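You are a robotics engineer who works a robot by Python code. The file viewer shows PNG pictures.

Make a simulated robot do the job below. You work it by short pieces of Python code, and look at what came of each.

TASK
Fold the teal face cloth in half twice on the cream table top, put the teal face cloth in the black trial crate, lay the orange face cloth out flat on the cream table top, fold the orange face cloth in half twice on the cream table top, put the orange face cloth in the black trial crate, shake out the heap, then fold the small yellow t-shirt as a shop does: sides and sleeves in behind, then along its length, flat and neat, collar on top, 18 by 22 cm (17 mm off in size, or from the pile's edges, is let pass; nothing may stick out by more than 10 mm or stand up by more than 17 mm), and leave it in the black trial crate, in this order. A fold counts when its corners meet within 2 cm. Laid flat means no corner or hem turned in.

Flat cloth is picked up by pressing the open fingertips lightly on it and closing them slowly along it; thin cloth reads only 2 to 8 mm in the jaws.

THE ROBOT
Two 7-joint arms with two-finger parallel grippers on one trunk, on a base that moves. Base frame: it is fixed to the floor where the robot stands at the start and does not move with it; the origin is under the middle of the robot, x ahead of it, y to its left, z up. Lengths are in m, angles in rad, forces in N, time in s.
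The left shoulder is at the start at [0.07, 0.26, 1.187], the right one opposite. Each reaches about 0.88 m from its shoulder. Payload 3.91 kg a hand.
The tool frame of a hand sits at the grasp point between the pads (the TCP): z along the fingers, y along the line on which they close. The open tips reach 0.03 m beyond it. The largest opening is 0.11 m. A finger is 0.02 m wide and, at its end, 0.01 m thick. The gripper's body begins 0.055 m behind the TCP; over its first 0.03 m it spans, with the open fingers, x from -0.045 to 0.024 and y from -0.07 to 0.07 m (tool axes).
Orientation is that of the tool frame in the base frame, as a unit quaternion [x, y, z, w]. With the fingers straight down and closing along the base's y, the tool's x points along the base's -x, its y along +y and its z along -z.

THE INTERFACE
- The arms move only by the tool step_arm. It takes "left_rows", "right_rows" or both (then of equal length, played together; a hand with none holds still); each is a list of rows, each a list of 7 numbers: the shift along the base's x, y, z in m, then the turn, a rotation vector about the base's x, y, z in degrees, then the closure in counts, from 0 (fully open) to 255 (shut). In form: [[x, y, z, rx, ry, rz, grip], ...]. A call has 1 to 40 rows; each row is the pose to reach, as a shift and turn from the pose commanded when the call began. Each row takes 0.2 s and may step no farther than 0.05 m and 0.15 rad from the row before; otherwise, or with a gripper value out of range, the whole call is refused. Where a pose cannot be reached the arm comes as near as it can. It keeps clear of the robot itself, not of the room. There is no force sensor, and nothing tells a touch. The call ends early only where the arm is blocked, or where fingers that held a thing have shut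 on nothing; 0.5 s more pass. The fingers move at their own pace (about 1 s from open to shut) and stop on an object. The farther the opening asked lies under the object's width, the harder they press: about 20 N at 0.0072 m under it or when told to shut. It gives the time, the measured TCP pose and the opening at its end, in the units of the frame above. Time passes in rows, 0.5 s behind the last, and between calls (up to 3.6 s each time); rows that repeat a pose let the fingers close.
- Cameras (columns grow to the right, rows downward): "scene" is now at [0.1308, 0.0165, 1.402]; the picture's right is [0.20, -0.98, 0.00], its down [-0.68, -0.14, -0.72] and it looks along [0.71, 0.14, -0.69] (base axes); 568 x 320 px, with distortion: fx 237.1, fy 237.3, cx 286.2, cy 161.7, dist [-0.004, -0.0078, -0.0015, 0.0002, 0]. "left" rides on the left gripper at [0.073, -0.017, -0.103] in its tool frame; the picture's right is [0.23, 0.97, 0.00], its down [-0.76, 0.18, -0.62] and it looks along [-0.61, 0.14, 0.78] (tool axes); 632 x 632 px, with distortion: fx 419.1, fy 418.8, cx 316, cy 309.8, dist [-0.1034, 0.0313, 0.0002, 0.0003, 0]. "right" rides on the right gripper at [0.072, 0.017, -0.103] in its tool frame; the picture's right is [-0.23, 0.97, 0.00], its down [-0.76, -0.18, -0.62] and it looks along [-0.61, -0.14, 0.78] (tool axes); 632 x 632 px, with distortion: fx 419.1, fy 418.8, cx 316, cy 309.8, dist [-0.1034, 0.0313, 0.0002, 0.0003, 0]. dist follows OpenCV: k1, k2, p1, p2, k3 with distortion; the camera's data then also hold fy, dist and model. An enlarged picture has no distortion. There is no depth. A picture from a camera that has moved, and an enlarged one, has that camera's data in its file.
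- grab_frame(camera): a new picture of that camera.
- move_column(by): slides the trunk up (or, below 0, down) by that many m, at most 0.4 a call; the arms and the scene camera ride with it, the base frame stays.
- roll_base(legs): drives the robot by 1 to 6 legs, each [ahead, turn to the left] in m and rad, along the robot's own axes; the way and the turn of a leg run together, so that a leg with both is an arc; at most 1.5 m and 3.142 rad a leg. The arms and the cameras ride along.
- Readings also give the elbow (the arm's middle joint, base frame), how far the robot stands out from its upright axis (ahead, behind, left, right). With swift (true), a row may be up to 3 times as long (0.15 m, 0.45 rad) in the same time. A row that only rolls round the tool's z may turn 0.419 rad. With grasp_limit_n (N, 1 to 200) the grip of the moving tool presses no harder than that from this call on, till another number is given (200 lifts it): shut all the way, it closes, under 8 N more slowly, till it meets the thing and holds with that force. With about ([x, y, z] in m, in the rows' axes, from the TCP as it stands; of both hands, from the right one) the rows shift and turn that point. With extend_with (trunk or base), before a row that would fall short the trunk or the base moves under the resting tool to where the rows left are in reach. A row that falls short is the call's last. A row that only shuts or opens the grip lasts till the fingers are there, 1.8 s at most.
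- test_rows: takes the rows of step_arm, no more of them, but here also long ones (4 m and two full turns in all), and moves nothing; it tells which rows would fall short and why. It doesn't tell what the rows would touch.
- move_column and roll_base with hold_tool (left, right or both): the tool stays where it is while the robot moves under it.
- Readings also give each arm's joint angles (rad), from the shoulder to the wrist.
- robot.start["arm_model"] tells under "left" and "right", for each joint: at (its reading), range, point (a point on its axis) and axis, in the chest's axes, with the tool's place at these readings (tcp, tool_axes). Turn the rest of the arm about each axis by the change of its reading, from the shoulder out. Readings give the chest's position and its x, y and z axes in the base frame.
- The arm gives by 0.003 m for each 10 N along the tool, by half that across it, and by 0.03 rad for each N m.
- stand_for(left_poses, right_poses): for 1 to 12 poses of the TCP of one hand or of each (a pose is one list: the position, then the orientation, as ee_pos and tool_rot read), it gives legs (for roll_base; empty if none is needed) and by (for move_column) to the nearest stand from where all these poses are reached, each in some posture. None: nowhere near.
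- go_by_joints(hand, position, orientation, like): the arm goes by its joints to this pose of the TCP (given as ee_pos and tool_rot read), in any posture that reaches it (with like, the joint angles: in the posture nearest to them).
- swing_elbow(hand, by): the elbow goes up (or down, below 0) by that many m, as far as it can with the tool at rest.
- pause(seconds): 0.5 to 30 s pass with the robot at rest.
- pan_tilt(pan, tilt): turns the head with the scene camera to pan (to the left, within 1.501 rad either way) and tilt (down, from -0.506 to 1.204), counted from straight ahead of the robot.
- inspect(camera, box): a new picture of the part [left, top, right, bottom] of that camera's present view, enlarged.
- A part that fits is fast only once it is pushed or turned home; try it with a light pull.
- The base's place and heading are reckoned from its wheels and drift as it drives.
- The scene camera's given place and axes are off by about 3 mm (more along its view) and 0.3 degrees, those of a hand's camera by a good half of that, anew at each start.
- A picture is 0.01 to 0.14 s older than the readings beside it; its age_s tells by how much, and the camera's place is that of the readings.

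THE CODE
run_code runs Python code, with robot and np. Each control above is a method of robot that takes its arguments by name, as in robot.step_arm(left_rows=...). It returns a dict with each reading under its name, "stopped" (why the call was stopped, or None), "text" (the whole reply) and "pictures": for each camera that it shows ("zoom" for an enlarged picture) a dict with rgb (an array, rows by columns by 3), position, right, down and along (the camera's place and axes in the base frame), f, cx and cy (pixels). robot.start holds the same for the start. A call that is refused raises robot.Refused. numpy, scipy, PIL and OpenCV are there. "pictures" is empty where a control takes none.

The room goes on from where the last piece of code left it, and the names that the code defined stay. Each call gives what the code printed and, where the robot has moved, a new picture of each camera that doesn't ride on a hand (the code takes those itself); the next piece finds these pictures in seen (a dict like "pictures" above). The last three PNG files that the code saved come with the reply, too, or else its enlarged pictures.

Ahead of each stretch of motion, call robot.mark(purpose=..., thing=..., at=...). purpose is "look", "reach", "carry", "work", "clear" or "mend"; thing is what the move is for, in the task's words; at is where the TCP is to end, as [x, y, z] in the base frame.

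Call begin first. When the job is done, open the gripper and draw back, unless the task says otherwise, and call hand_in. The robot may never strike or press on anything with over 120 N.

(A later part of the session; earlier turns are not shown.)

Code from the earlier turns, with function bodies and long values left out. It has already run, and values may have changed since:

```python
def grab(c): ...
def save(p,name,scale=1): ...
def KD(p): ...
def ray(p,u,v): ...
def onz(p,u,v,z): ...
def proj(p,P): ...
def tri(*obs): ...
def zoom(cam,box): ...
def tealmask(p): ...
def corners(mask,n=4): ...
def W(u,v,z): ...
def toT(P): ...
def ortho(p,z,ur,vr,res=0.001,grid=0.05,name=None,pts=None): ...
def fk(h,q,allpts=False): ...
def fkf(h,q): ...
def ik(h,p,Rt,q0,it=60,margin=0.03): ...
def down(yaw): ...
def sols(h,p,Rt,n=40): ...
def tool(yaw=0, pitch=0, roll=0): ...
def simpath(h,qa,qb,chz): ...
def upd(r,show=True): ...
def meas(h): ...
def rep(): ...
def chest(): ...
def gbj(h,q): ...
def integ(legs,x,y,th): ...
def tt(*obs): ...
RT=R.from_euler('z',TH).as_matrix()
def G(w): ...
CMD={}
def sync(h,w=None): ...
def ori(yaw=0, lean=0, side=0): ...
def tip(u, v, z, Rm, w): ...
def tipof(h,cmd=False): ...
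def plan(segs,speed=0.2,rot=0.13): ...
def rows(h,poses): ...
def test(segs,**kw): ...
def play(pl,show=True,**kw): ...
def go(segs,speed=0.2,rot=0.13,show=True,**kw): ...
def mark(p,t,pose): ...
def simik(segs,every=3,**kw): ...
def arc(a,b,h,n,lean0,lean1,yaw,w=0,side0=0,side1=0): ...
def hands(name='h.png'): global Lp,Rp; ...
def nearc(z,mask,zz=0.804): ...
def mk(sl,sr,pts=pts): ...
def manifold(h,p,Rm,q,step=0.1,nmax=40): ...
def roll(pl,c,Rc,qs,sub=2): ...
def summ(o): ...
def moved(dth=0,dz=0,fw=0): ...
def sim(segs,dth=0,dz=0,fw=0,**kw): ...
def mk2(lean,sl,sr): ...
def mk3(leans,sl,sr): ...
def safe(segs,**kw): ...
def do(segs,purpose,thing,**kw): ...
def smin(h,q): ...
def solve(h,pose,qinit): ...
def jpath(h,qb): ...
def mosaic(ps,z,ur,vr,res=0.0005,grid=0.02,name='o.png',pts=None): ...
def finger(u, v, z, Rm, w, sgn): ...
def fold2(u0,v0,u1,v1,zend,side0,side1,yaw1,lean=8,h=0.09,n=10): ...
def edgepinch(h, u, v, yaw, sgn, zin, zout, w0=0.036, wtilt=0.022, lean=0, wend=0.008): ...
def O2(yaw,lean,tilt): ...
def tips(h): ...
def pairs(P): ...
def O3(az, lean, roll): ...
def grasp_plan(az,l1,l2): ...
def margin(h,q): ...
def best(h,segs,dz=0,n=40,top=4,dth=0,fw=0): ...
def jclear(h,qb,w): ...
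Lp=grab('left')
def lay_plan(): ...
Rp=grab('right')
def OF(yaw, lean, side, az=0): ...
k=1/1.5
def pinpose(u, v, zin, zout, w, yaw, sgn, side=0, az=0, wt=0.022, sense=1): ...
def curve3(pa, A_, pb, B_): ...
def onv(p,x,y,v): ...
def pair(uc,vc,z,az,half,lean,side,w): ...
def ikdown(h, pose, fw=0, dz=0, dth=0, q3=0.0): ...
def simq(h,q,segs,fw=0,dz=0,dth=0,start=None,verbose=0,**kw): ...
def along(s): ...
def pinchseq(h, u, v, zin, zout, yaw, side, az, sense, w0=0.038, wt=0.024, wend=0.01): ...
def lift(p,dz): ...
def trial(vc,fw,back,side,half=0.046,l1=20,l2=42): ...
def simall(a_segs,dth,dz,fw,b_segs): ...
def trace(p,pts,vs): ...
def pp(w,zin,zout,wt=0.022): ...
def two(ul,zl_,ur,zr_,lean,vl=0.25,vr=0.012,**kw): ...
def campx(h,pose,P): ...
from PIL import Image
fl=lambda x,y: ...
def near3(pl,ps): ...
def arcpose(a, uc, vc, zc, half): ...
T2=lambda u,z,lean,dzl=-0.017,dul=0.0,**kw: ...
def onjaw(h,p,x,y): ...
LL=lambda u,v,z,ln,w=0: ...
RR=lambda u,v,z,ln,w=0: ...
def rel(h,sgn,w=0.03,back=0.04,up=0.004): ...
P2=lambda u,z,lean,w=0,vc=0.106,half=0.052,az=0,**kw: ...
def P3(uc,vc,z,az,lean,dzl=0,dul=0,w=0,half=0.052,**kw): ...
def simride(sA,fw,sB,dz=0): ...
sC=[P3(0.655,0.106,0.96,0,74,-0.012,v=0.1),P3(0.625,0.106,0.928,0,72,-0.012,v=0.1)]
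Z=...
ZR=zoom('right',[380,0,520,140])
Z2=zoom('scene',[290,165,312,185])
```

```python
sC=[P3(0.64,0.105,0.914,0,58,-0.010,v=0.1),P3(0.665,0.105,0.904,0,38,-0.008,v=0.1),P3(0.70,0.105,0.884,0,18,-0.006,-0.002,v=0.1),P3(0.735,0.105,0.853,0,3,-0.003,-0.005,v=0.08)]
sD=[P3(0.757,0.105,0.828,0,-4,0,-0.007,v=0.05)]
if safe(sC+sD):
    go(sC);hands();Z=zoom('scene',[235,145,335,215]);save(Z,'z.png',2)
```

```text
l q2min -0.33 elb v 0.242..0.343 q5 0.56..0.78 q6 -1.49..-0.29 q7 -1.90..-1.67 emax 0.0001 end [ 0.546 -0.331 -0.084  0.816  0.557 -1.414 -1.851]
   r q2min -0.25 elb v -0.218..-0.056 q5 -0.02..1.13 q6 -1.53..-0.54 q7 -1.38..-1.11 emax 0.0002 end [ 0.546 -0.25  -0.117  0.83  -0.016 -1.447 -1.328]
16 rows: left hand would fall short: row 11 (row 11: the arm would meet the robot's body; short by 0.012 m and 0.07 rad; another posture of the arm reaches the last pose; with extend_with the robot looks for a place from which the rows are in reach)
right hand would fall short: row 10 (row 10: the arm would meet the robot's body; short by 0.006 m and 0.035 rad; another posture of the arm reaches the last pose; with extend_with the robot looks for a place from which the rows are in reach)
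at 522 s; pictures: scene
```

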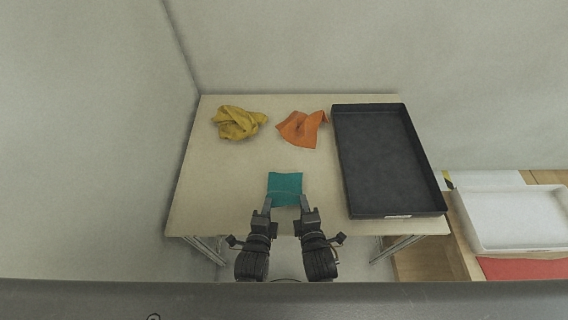

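```python
def P4(uc,z,lean,side,dzl=0,dul=0,vc=0.105,w=0,half=0.052,**kw):
    p=pair(uc,vc,z,0,half,lean,side,w);p['L'][0]=p['L'][0]+RT@np.array([dul,0,dzl]);return dict(p,**kw)
for sd in (12,16,20):
    sC=[P4(0.64,0.914,58,9,-0.010,v=0.1),P4(0.665,0.904,38,(sd+9)/2,-0.008,v=0.1),P4(0.70,0.884,18,sd,-0.006,-0.002,v=0.1),P4(0.735,0.853,3,sd,-0.003,-0.005,v=0.08)]
    sD=[P4(0.757,0.828,-4,sd,0,-0.007,v=0.05)]
    print(sd,safe(sC+sD))
```

```text
l q2min -0.31 elb v 0.253..0.346 q5 0.31..0.55 q6 -1.50..-0.30 q7 -1.70..-1.66 emax 0.0001 end [ 0.506 -0.306 -0.021  0.896  0.314 -1.451 -1.688]
   r q2min -0.22 elb v -0.233..-0.067 q5 -0.37..1.12 q6 -1.51..-0.54 q7 -1.37..-0.91 emax 0.0002 end [ 0.549 -0.22  -0.031  0.825 -0.32  -1.424 -1.114]
16 rows: left hand would fall short: row 11 (row 11: the arm would meet the robot's body; short by 0.01 m and 0.052 rad; another posture of the arm reaches the last pose; with extend_with the robot looks for a place from which the rows are in reach)
12 False
   l q2min -0.30 elb v 0.257..0.346 q5 0.07..0.55 q6 -1.51..-0.30 q7 -1.67..-1.52 emax 0.0002 end [ 0.486 -0.292  0.072  0.932  0.07  -1.462 -1.538]
   r q2min -0.20 elb v -0.242..-0.077 q5 -0.76..1.12 q6 -1.45..-0.54 q7 -1.37..-0.71 emax 0.0002 end [ 0.584 -0.176  0.017  0.755 -0.623 -1.351 -0.877]
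16 rows: every row is in reach
16 True
   l q2min -0.32 elb v 0.253..0.346 q5 -0.28..0.55 q6 -1.50..-0.30 q7 -1.67..-1.36 emax 0.0002 end [ 0.484 -0.278  0.176  0.93  -0.197 -1.456 -1.37 ]
   r q2min -0.10 elb v -0.250..-0.114 q5 -1.15..1.12 q6 -1.27..-0.54 q7 -1.37..-0.36 emax 0.0002 end [ 0.669 -0.095 -0.087  0.597 -0.913 -1.143 -0.581]
16 rows: every row is in reach
20 True
at 522 s; pictures: scene
```

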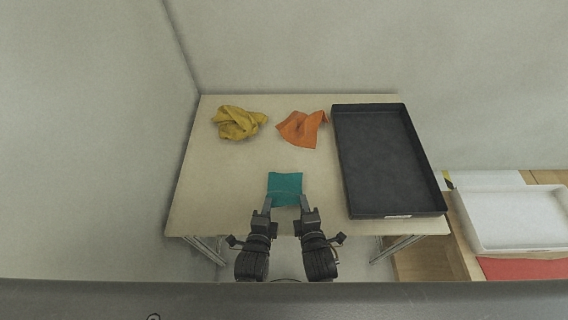

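```python
sd=16
sC=[P4(0.64,0.914,58,9,-0.010,v=0.1),P4(0.665,0.904,38,12.5,-0.008,half=0.0505,v=0.1),P4(0.70,0.884,18,sd,-0.006,-0.002,half=0.0495,v=0.1),P4(0.735,0.853,3,sd,-0.003,-0.005,half=0.0495,v=0.08)]
sD=[P4(0.757,0.828,-4,sd,0,-0.007,half=0.0495,v=0.05)]
if safe(sC+sD):
    go(sC);hands();Z=zoom('scene',[235,145,335,215]);save(Z,'z.png',2)
```

```text
l q2min -0.30 elb v 0.256..0.346 q5 0.08..0.55 q6 -1.50..-0.30 q7 -1.67..-1.53 emax 0.0003 end [ 0.488 -0.296  0.069  0.927  0.081 -1.459 -1.544]
   r q2min -0.21 elb v -0.241..-0.075 q5 -0.74..1.12 q6 -1.46..-0.54 q7 -1.37..-0.73 emax 0.0002 end [ 0.582 -0.182  0.016  0.756 -0.606 -1.353 -0.89 ]
16 rows: every row is in reach
l tcpT [0.729, 0.1633, 0.8786] w 0.0047 elbT [0.447 0.305 1.09 ] q [0.407, -0.164, -0.012, 1.133, -0.906, -1.41, -0.593]
r tcpT [0.7335, 0.0477, 0.8817] w 0.0053 elbT [ 0.448 -0.089  1.094] q [0.428, -0.168, -0.016, 1.11, -0.892, -1.412, -0.623]
t 526.2 base [0.1715, 0.1477, 0.191] chest [0.1723, 0.1485, 1.4204] out [0.59, 0.28, 0.33, 0.33]
l tip [0.7305, 0.155, 0.8498] err [ 0.5  0.5 -0.2]
r tip [0.7351, 0.0558, 0.8529] err [ 0.1  0.3 -0.1]
at 526 s; pictures: scene, h.png, z.png
```

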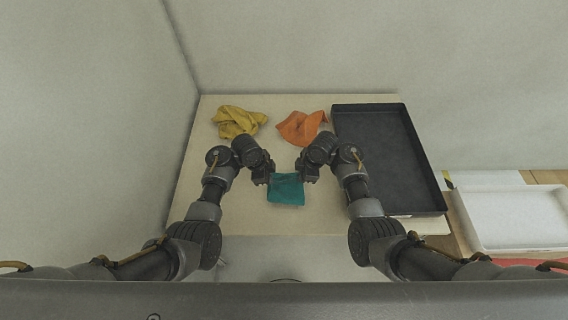

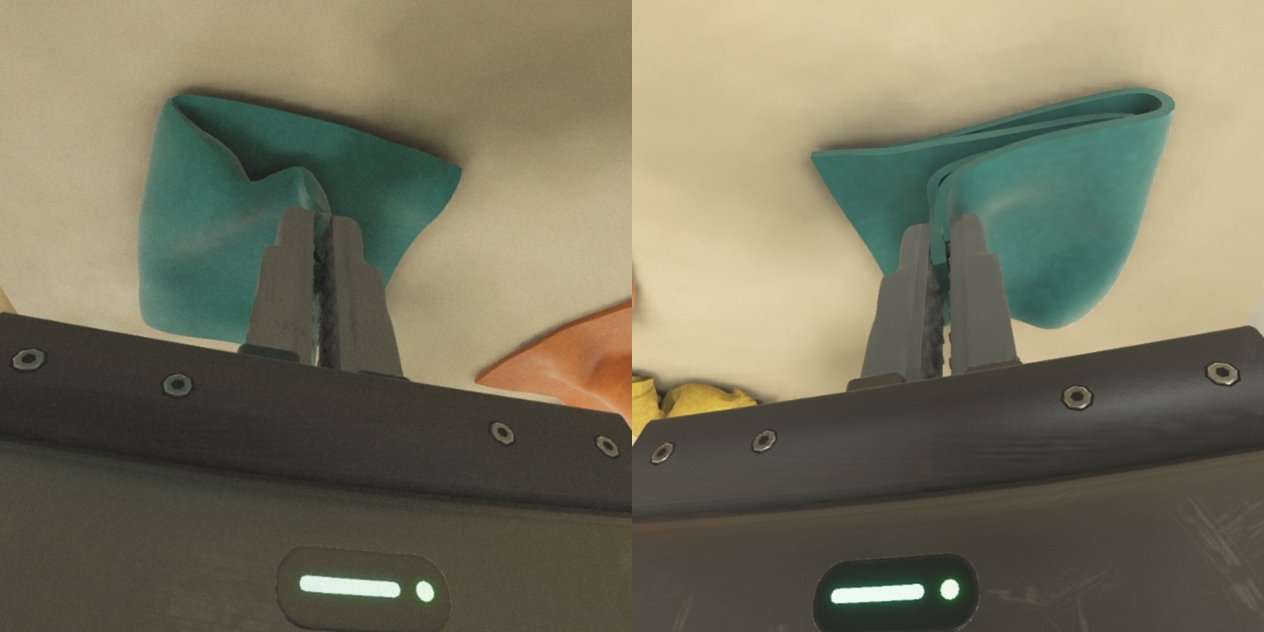

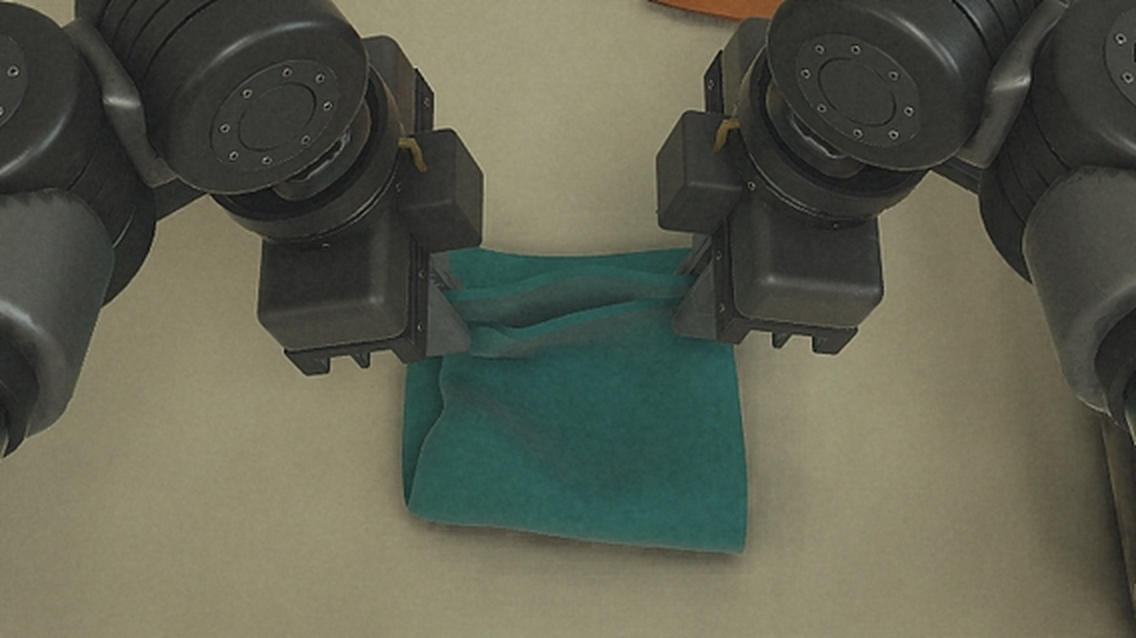

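```python
print("T'",toT(onz(Rp,812-632,154,0.809)),'tube',toT(onz(Lp,461,169,0.811)))
print('fold B',tt((Rp,1174-632,107),(Z,745/2,553/2)),'fold L',tt((Lp,172,98),(Z,408/2,508/2)))
ZR=zoom('right',[230,130,400,300]);ZL=zoom('left',[230,140,400,310])
Image.fromarray(np.hstack([ZL['rgb'],ZR['rgb']])).save('z.png')
Z3=zoom('right',[160,60,560,300]);save(Z3,'z2.png',1.5)
```

```text
T' [0.788 0.037 0.809] tube [0.787 0.172 0.811]
fold B (array([0.645, 0.041, 0.816]), array([0.002, 0.002])) fold L (array([0.669, 0.173, 0.804]), array([0., 0.]))
at 526 s; pictures: z.png, z2.png
```

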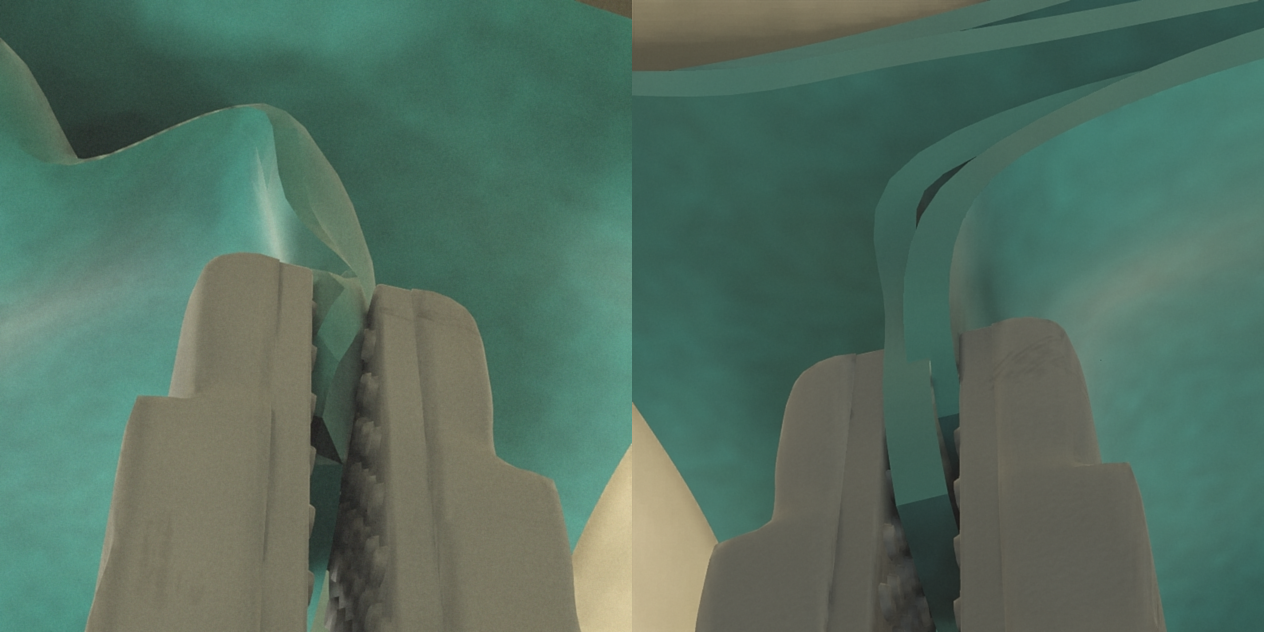

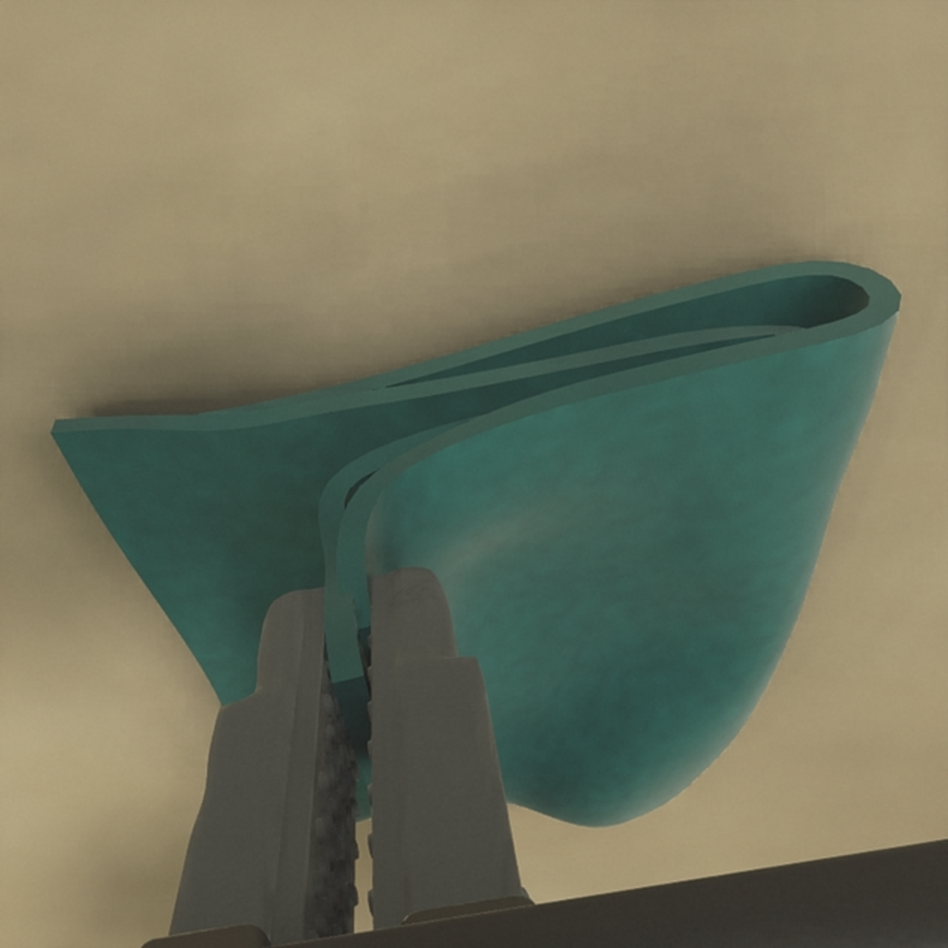

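```python
sD=[P4(0.752,0.838,-2,sd,0,-0.007,half=0.050,v=0.05),P4(0.763,0.828,-6,sd,0.001,-0.008,half=0.0505,vc=0.106,v=0.04)]
if safe(sD):
    go(sD);hands();Z3=zoom('right',[160,60,560,300]);save(Z3,'z2.png',1.5);Z=zoom('scene',[250,150,320,210]);save(Z,'z.png',2)
```

```text
l q2min -0.16 elb v 0.306..0.310 q5 -0.89..-0.77 q6 -1.40..-1.32 q7 -0.70..-0.60 emax 0.0001 end [ 0.623 -0.149 -0.006  0.689 -0.766 -1.322 -0.703]
   r q2min -0.16 elb v -0.095..-0.090 q5 -0.87..-0.70 q6 -1.40..-1.28 q7 -0.77..-0.64 emax 0.0001 end [ 0.675 -0.153 -0.03   0.589 -0.704 -1.277 -0.77 ]
6 rows: every row is in reach
l tcpT [0.7588, 0.1647, 0.8581] w 0.0047 elbT [0.514 0.311 1.135] q [0.623, -0.148, -0.012, 0.689, -0.763, -1.321, -0.705]
r tcpT [0.7658, 0.0476, 0.857] w 0.0053 elbT [ 0.523 -0.095  1.147] q [0.67, -0.152, -0.03, 0.6, -0.71, -1.276, -0.768]
t 527.9 base [0.1715, 0.1477, 0.191] chest [0.1721, 0.1484, 1.4204] out [0.64, 0.28, 0.32, 0.32]
l tip [0.7559, 0.1565, 0.8294] err [0.9 0.  0.4]
r tip [0.763, 0.0559, 0.8283] err [-0.   0.4  0.3]
at 528 s; pictures: scene, h.png, z2.png, z.png
```

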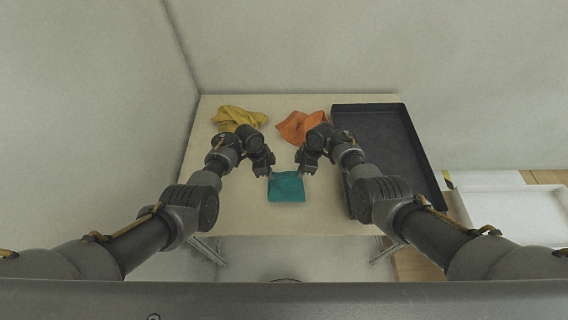

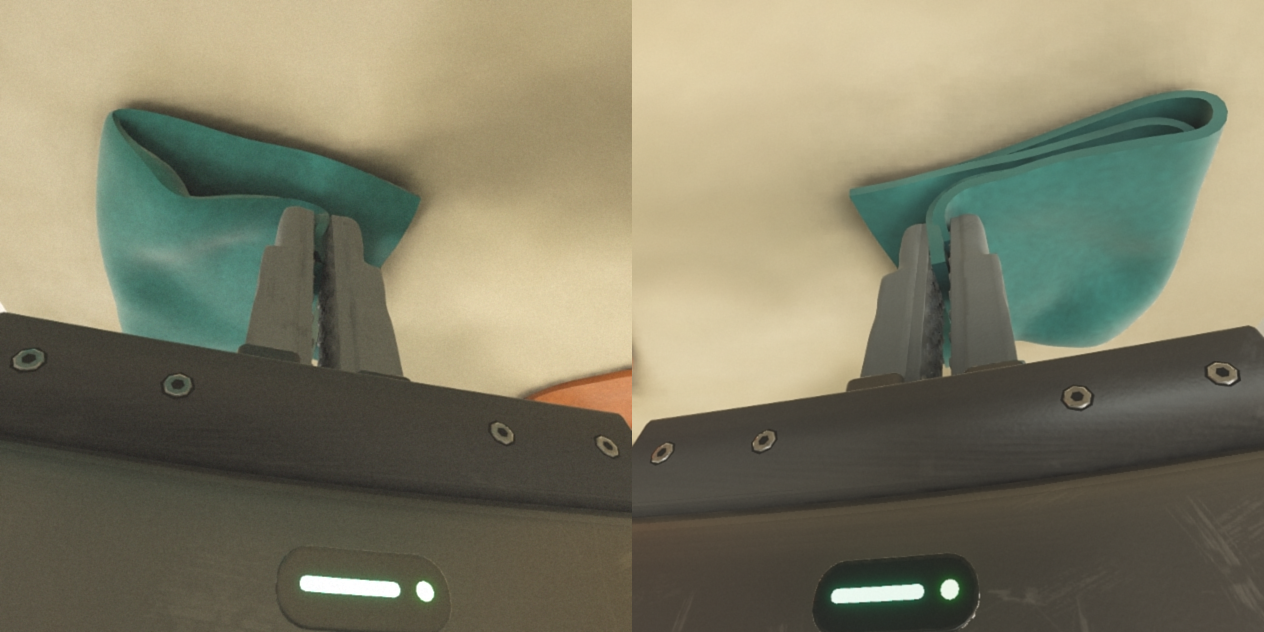

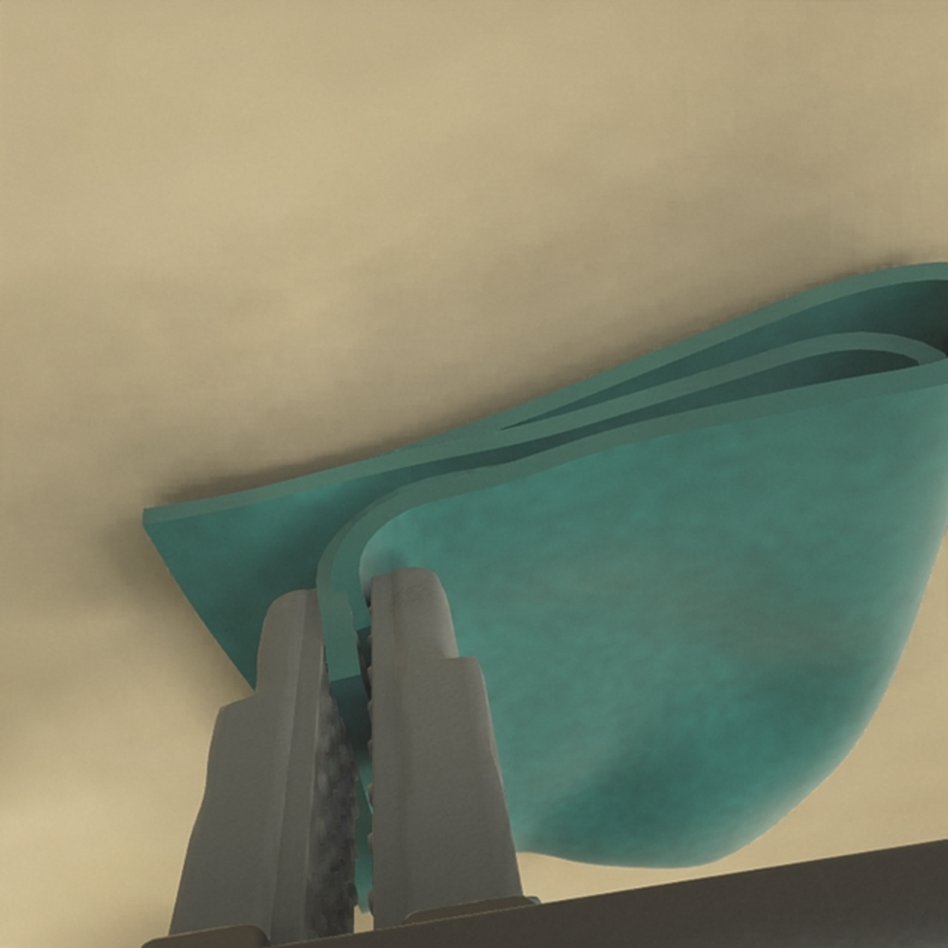

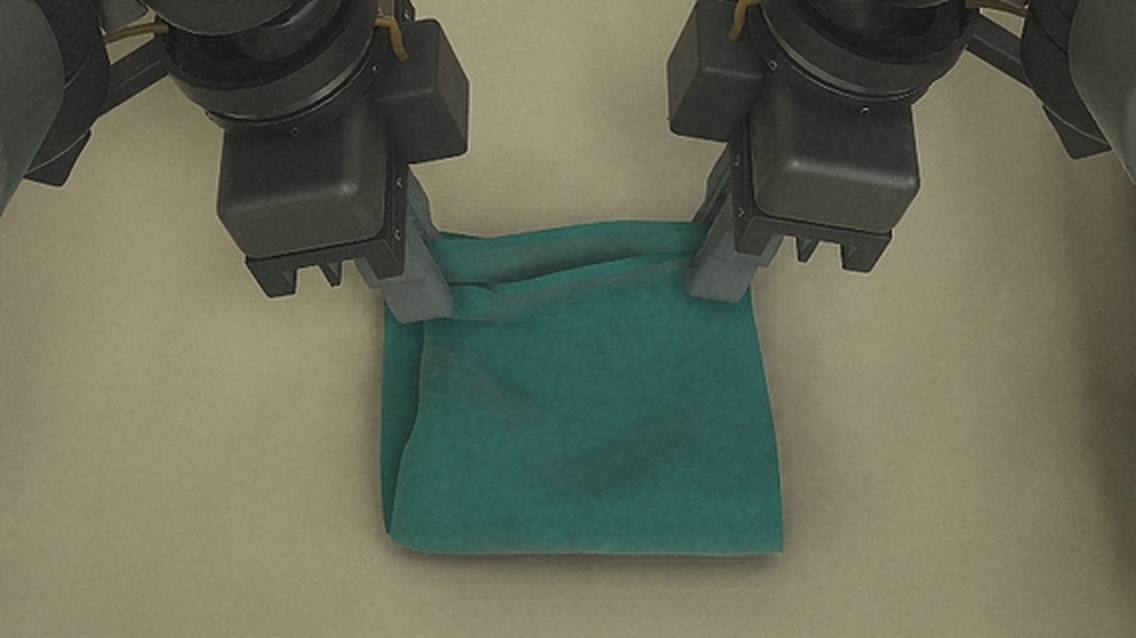

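```python
print("T'",toT(onz(Rp,850-632,193,0.8085)),'tube',toT(onz(Lp,420,198,0.809)))
def fp(h,du,dz,w,lean,side=16):
    p,Rm,_=CMD[h];sg=-1 if h=='left' else 1
    f=toT(p+0.03*Rm[:,2]+sg*0.0025*Rm[:,1])
    return finger(*(f+[du,0,dz]),OF(90*sg,lean,side*sg,0),w,sg)
s=[dict(L=fp('left',0,0,0.036,-2),R=fp('right',0,0,0.036,-2),n=4),dict(L=fp('left',0.016,-0.003,0.04,2),R=fp('right',0.014,-0.004,0.04,2),v=0.03),dict(L=fp('left',0.016,0.035,0.04,8),R=fp('right',0.014,0.035,0.04,8),v=0.1)]
print([toT(x['R'][0]+0.03*x['R'][1][:,2]) for x in s]);safe(s)
```

```text
T' [0.794 0.038 0.808] tube [0.788 0.173 0.809]
[array([0.779, 0.055, 0.828]), array([0.795, 0.055, 0.825]), array([0.794, 0.055, 0.866])]
   l q2min -0.15 elb v 0.311..0.319 q5 -0.78..-0.66 q6 -1.30..-1.17 q7 -0.76..-0.66 emax 0.0002 end [ 0.523 -0.123 -0.096  1.015 -0.783 -1.289 -0.658]
   r q2min -0.15 elb v -0.102..-0.096 q5 -0.75..-0.61 q6 -1.27..-1.13 q7 -0.83..-0.70 emax 0.0002 end [ 0.554 -0.127 -0.109  0.957 -0.75  -1.266 -0.703]
10 rows: every row is in reach
at 528 s; pictures: scene
```

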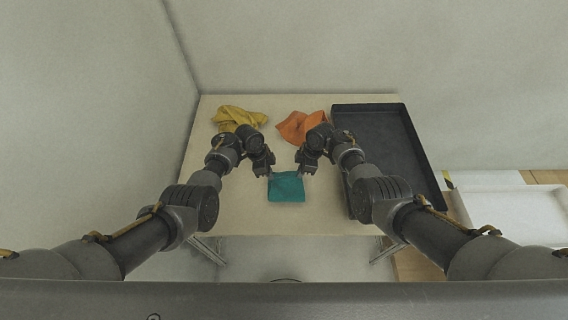

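```python
robot.mark(purpose='clear',thing='teal face cloth',at=list(map(float,s[-1]['R'][0])))
go(s[:2]);hands();Z3=zoom('right',[160,60,560,300]);save(Z3,'z2.png',1.5);Z=zoom('scene',[250,150,320,210]);save(Z,'z.png',2)
```

```text
l tcpT [0.7882, 0.1654, 0.856] w 0.0394 elbT [0.518 0.317 1.137] q [0.634, -0.12, -0.124, 0.691, -0.667, -1.169, -0.759]
r tcpT [0.7943, 0.047, 0.8536] w 0.0387 elbT [ 0.526 -0.099  1.149] q [0.682, -0.134, -0.138, 0.592, -0.611, -1.129, -0.827]
t 529.8 base [0.1715, 0.1477, 0.191] chest [0.1723, 0.1484, 1.4204] out [0.65, 0.28, 0.32, 0.32]
l tip [0.7892, 0.1572, 0.8272] err [0.7 0.7 0.2]
r tip [0.7953, 0.0552, 0.8247] err [ 0.8 -0.3 -0.2]
at 530 s; pictures: scene, h.png, z2.png, z.png
```

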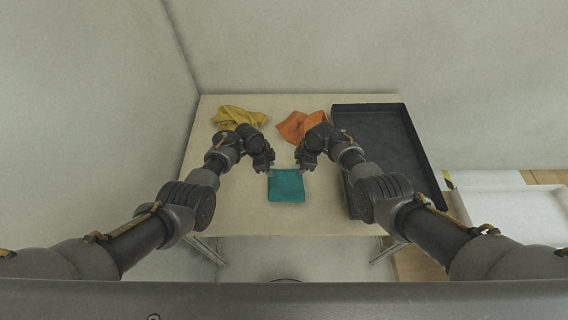

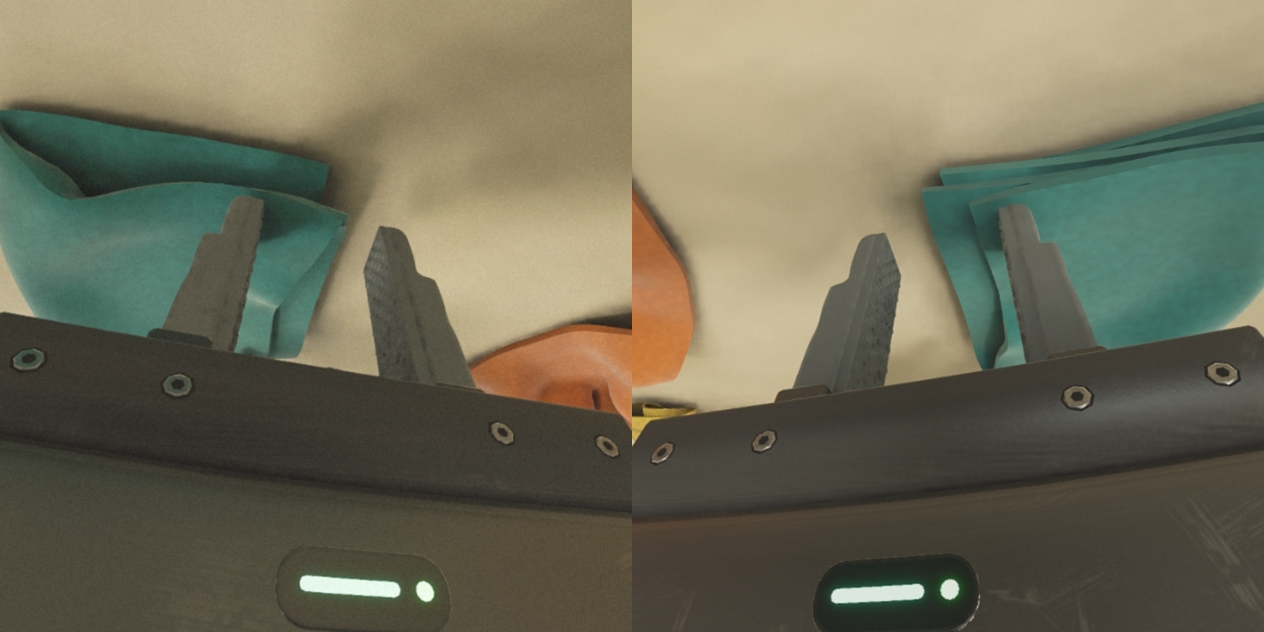

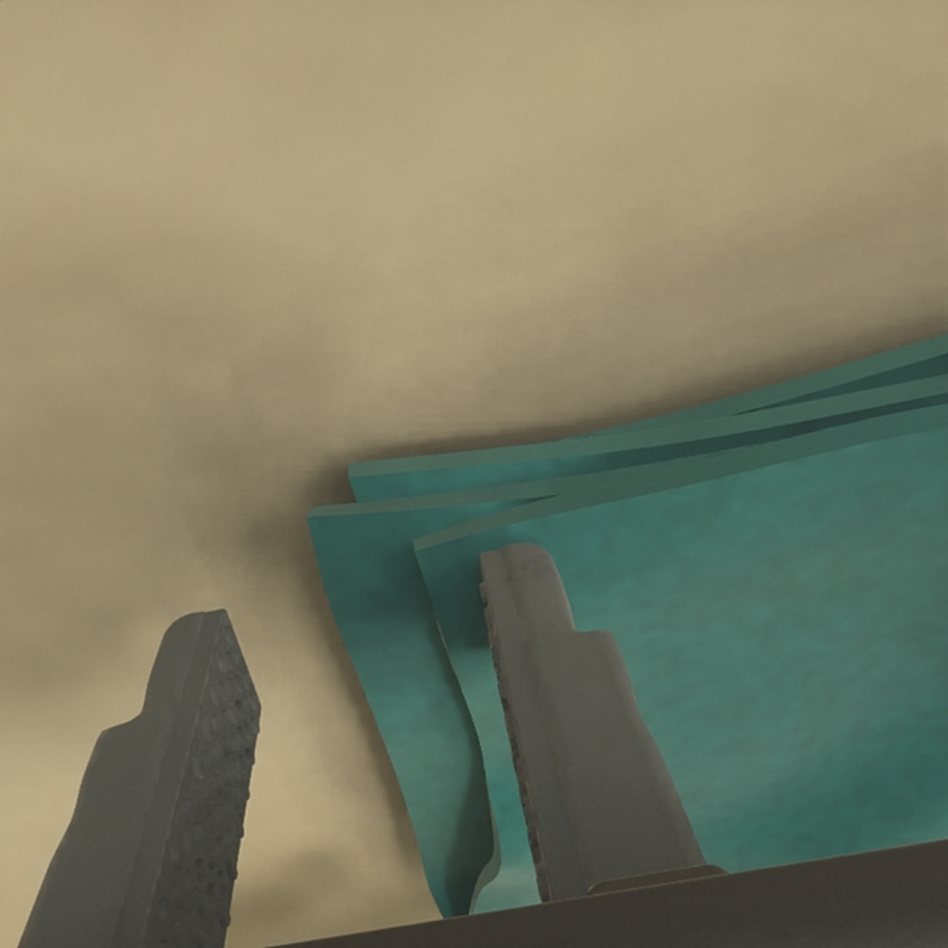

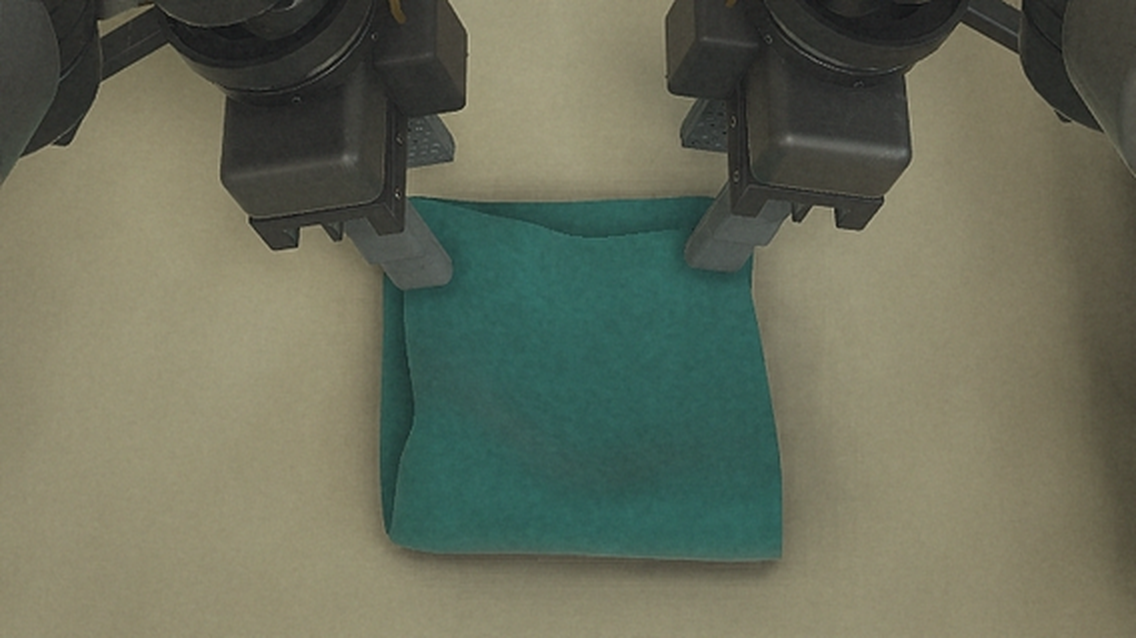

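```python
print("T'",toT(onz(Z3,350*k,474*k,0.8075)),'T',toT(onz(Z3,309*k,516*k,0.811)),'B',[toT(onz(Z3,415*k,549*k,z)) for z in (0.8145,0.818,0.821)])
print('tube low',toT(onz(Lp,328,167,0.808)),'tube up',toT(onz(Lp,347,214,0.815)))
ZR=zoom('right',[270,140,400,270]);save(ZR,'z.png',1.5)
```

```text
T' [0.795 0.038 0.807] T [0.802 0.042 0.811] B [array([0.787, 0.05 , 0.815]), array([0.786, 0.047, 0.818]), array([0.786, 0.044, 0.821])]
tube low [0.789 0.177 0.808] tube up [0.799 0.163 0.815]
at 530 s; pictures: z.png
```

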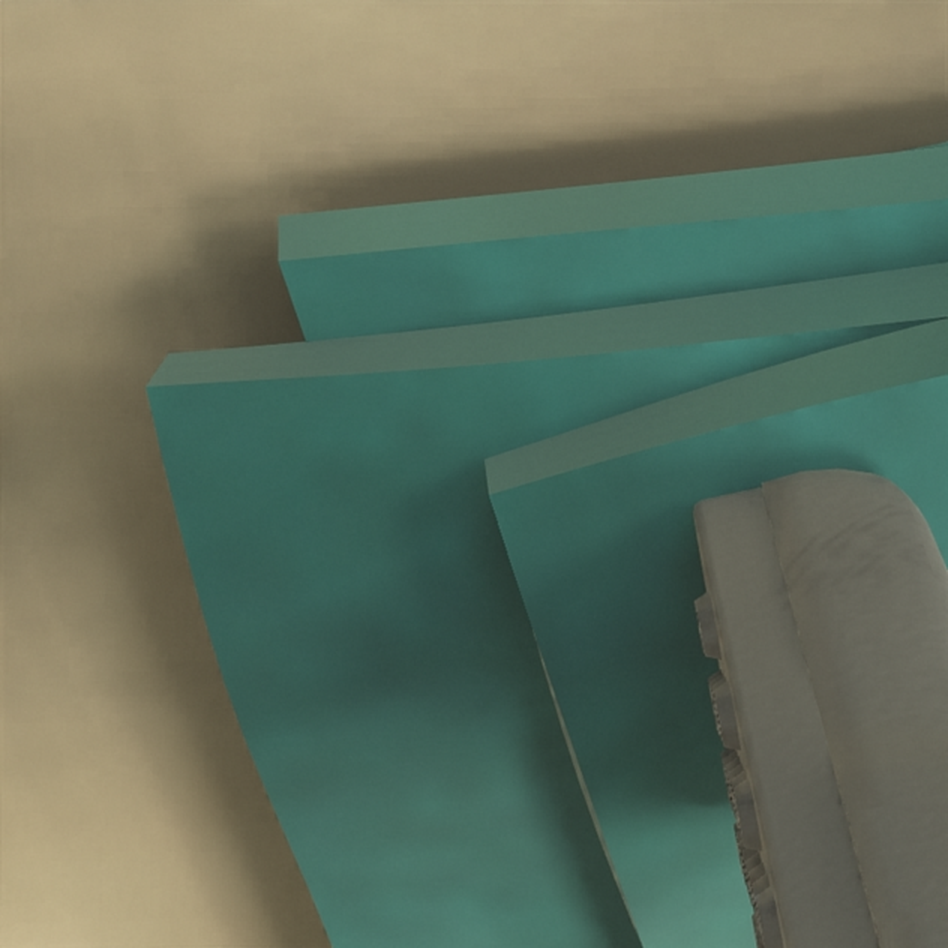

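```python
pLp=fp('left',0,0,0.04,2)  # placeholder
fL=toT(CMD['left'][0]+0.03*CMD['left'][1][:,2]-0.02*CMD['left'][1][:,1]);print(fL)
Lpin=finger(fL[0]-0.002,0.148,0.8168,OF(-90,12,-16,0),0.04,-1)
ps=[pinpose(0.772,0.058,0.8140,0.8122,w,90,1,5,0,0.022,-1) for w in (0.023,0.017,0.011)];last=list(ps[-1]);last[2]=0
s=[dict(R=lift(ps[0],0.012),L=lift(Lpin,0.01),n=3),dict(R=ps[0],L=Lpin,v=0.04)]
s2=[dict(R=p) for p in ps[1:]]+[dict(R=last),dict(R=last)]
if safe(s+s2):
    robot.mark(purpose='mend',thing='teal face cloth',at=list(map(float,ps[0][0])))
    go(s);hands();ZR=zoom('right',[230,130,400,300]);save(ZR,'z.png',1.5)
```

```text
[0.769 0.156 0.826]
   l q2min -0.11 elb v 0.320..0.329 q5 -0.67..-0.59 q6 -1.16..-1.07 q7 -0.73..-0.71 emax 0.0002 end [ 0.495 -0.078 -0.279  0.932 -0.587 -1.07  -0.729]
   r q2min -0.24 elb v -0.091..-0.059 q5 -0.57..-0.29 q6 -1.21..-1.12 q7 -1.00..-0.82 emax 0.0003 end [ 0.814 -0.214 -0.266  0.302 -0.403 -1.156 -0.877]
9 rows: every row is in reach
l tcpT [0.7801, 0.1568, 0.8501] w 0.0391 elbT [0.476 0.33  1.103] q [0.496, -0.077, -0.281, 0.934, -0.59, -1.072, -0.728]
r tcpT [0.7858, 0.0556, 0.8443] w 0.0229 elbT [ 0.562 -0.059  1.201] q [0.85, -0.234, -0.237, 0.223, -0.311, -1.122, -0.972]
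t 531.4 base [0.1715, 0.1477, 0.191] chest [0.1718, 0.1483, 1.4205] out [0.66, 0.28, 0.32, 0.33]
l tip [0.7862, 0.1486, 0.8219] err [0.1 0.6 0.9]
r tip [0.7836, 0.0582, 0.8145] err [0.1 0.2 1.4]
at 531 s; pictures: scene, h.png, z.png
```

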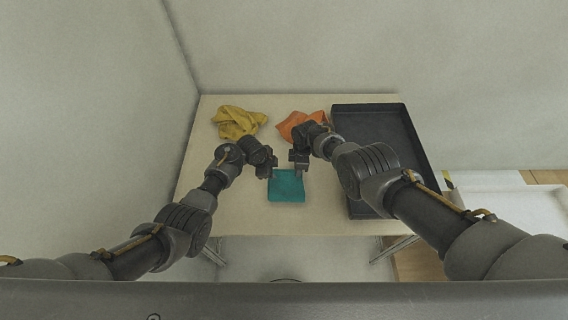

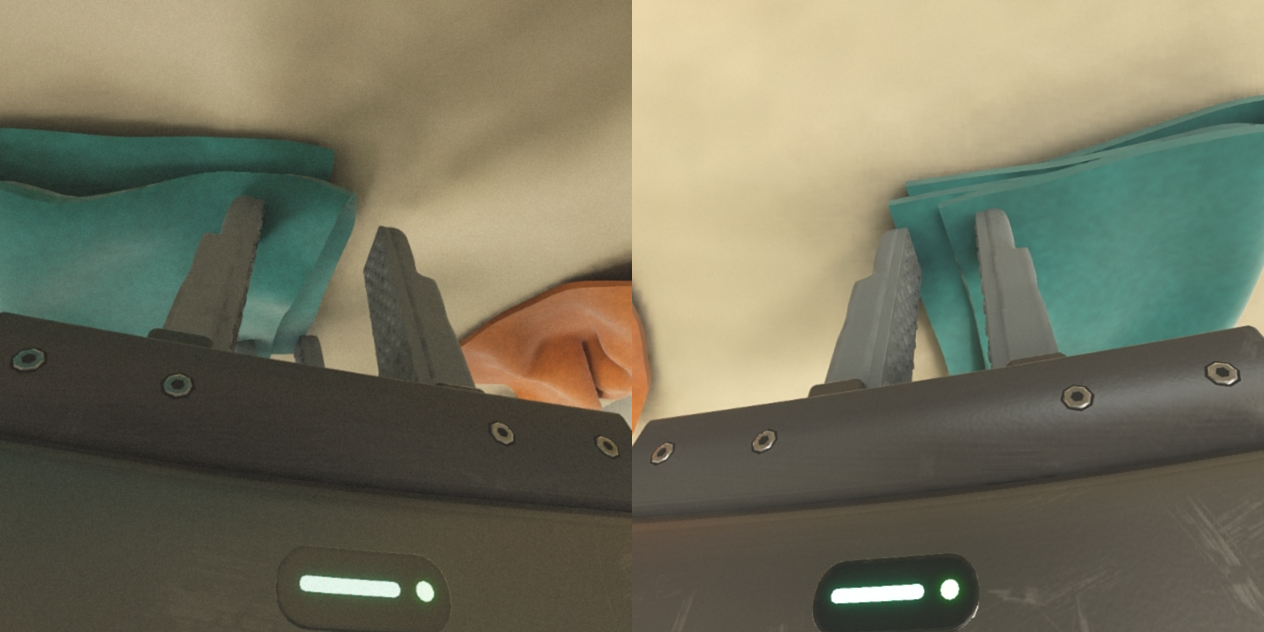

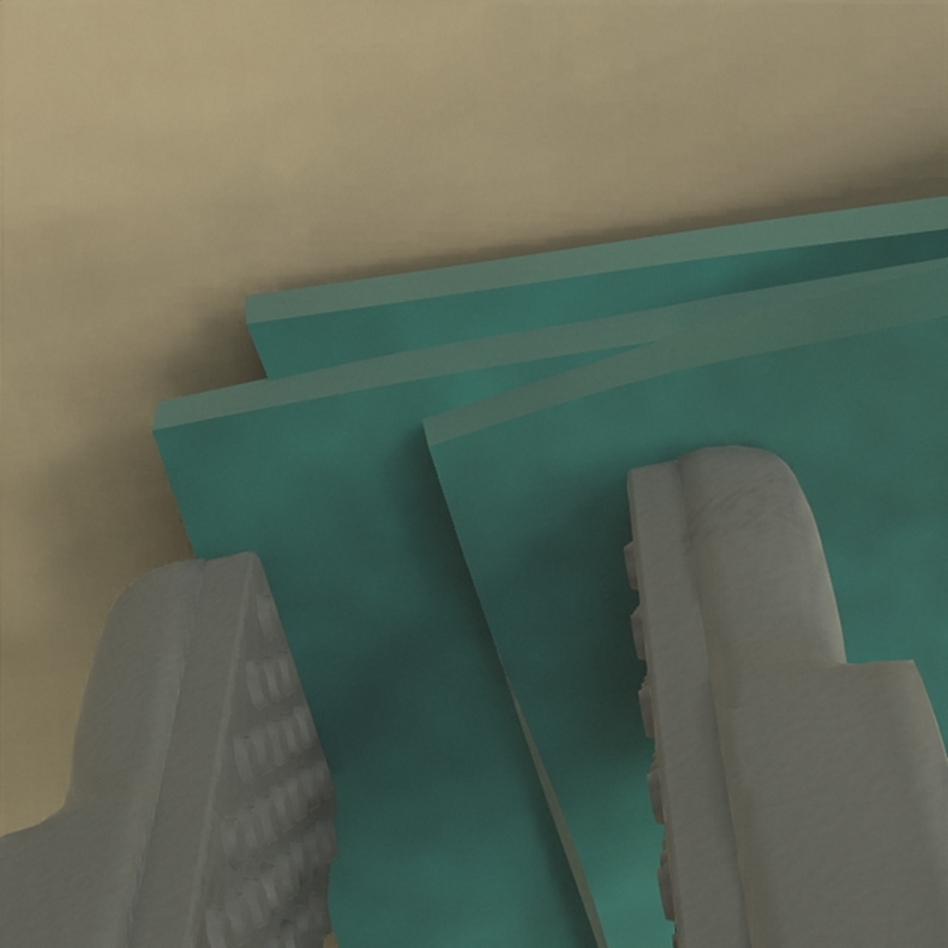

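```python
go(s2,show=False)
go([dict(R=tip(0.774,0.057,0.832,OF(90,6,5,0),0),v=0.05)]);hands();ZR=zoom('right',[230,130,400,300]);save(ZR,'z.png',1.5)
```

```text
l tcpT [0.7804, 0.1569, 0.85] w 0.0394 elbT [0.477 0.33  1.105] q [0.497, -0.077, -0.283, 0.929, -0.586, -1.068, -0.73]
r tcpT [0.7713, 0.054, 0.862] w 0.0022 elbT [ 0.486 -0.094  1.118] q [0.552, -0.127, -0.361, 0.899, -0.485, -1.3, -0.731]
t 534.5 base [0.1716, 0.1477, 0.191] chest [0.1719, 0.1482, 1.4214] out [0.63, 0.28, 0.32, 0.32]
r tip [0.7744, 0.0565, 0.8323] err [ 0.4 -0.5  0.3]
at 534 s; pictures: scene, h.png, z.png
```

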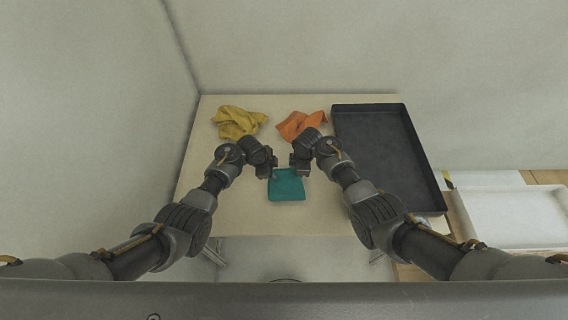

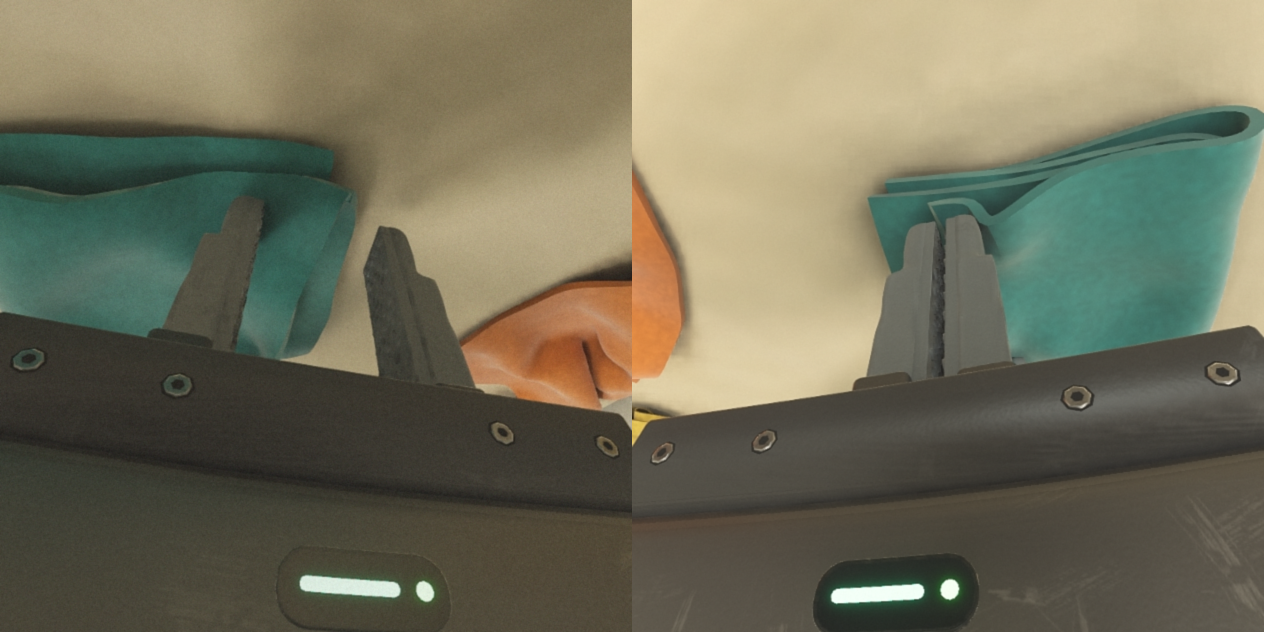

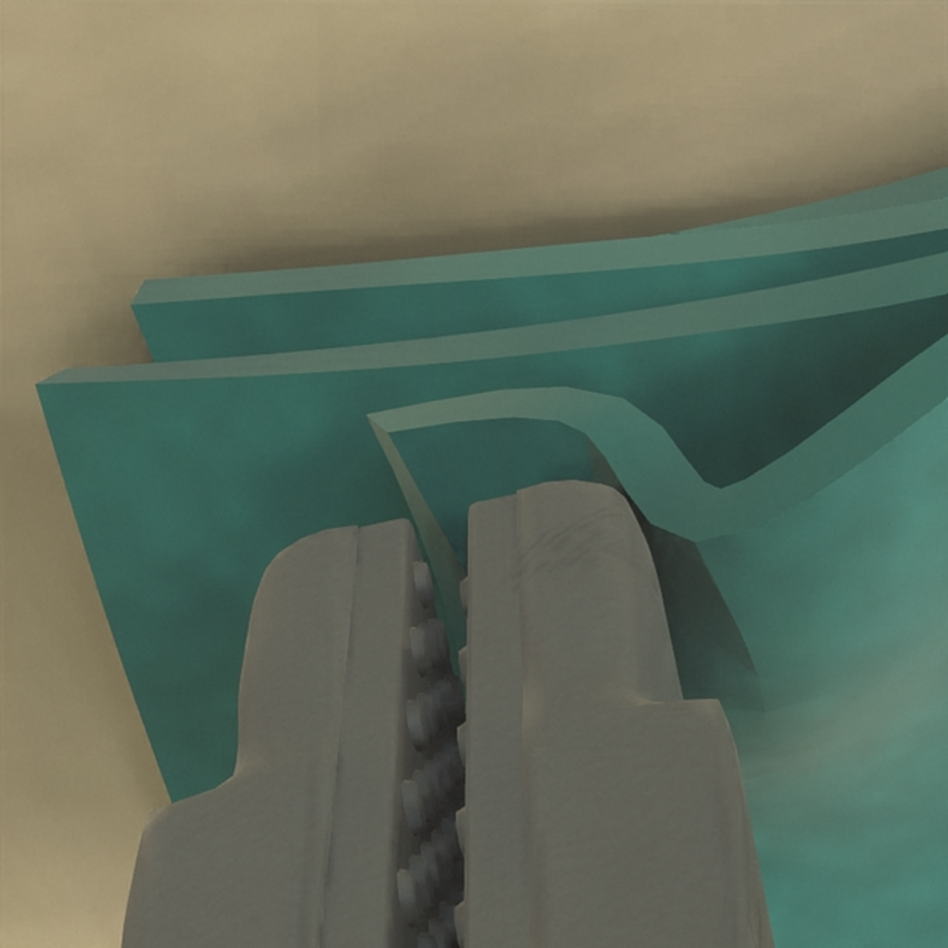

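```python
s=[dict(R=tip(0.788,0.056,0.829,OF(90,12,5,0),0),v=0.03),dict(R=tip(0.797,0.055,0.8215,OF(90,18,5,0),0),v=0.03)]
if safe(s):
    go(s);hands();ZR=zoom('right',[230,130,400,300]);save(ZR,'z.png',1.5)
```

```text
r q2min -0.11 elb v -0.119..-0.100 q5 -0.46..-0.33 q6 -1.25..-1.09 q7 -0.73..-0.71 emax 0.0000 end [ 0.515 -0.046 -0.576  0.97  -0.326 -1.093 -0.712]
4 rows: every row is in reach
l tcpT [0.7804, 0.1569, 0.8501] w 0.0391 elbT [0.476 0.33  1.104] q [0.497, -0.077, -0.281, 0.932, -0.588, -1.07, -0.73]
r tcpT [0.7882, 0.052, 0.8505] w 0.0022 elbT [ 0.477 -0.122  1.107] q [0.525, -0.038, -0.592, 0.969, -0.358, -1.091, -0.67]
t 535.7 base [0.1715, 0.1477, 0.191] chest [0.1718, 0.1481, 1.4207] out [0.63, 0.28, 0.32, 0.32]
r tip [0.7974, 0.0546, 0.8221] err [ 0.4 -0.4  0.6]
at 536 s; pictures: scene, h.png, z.png
```

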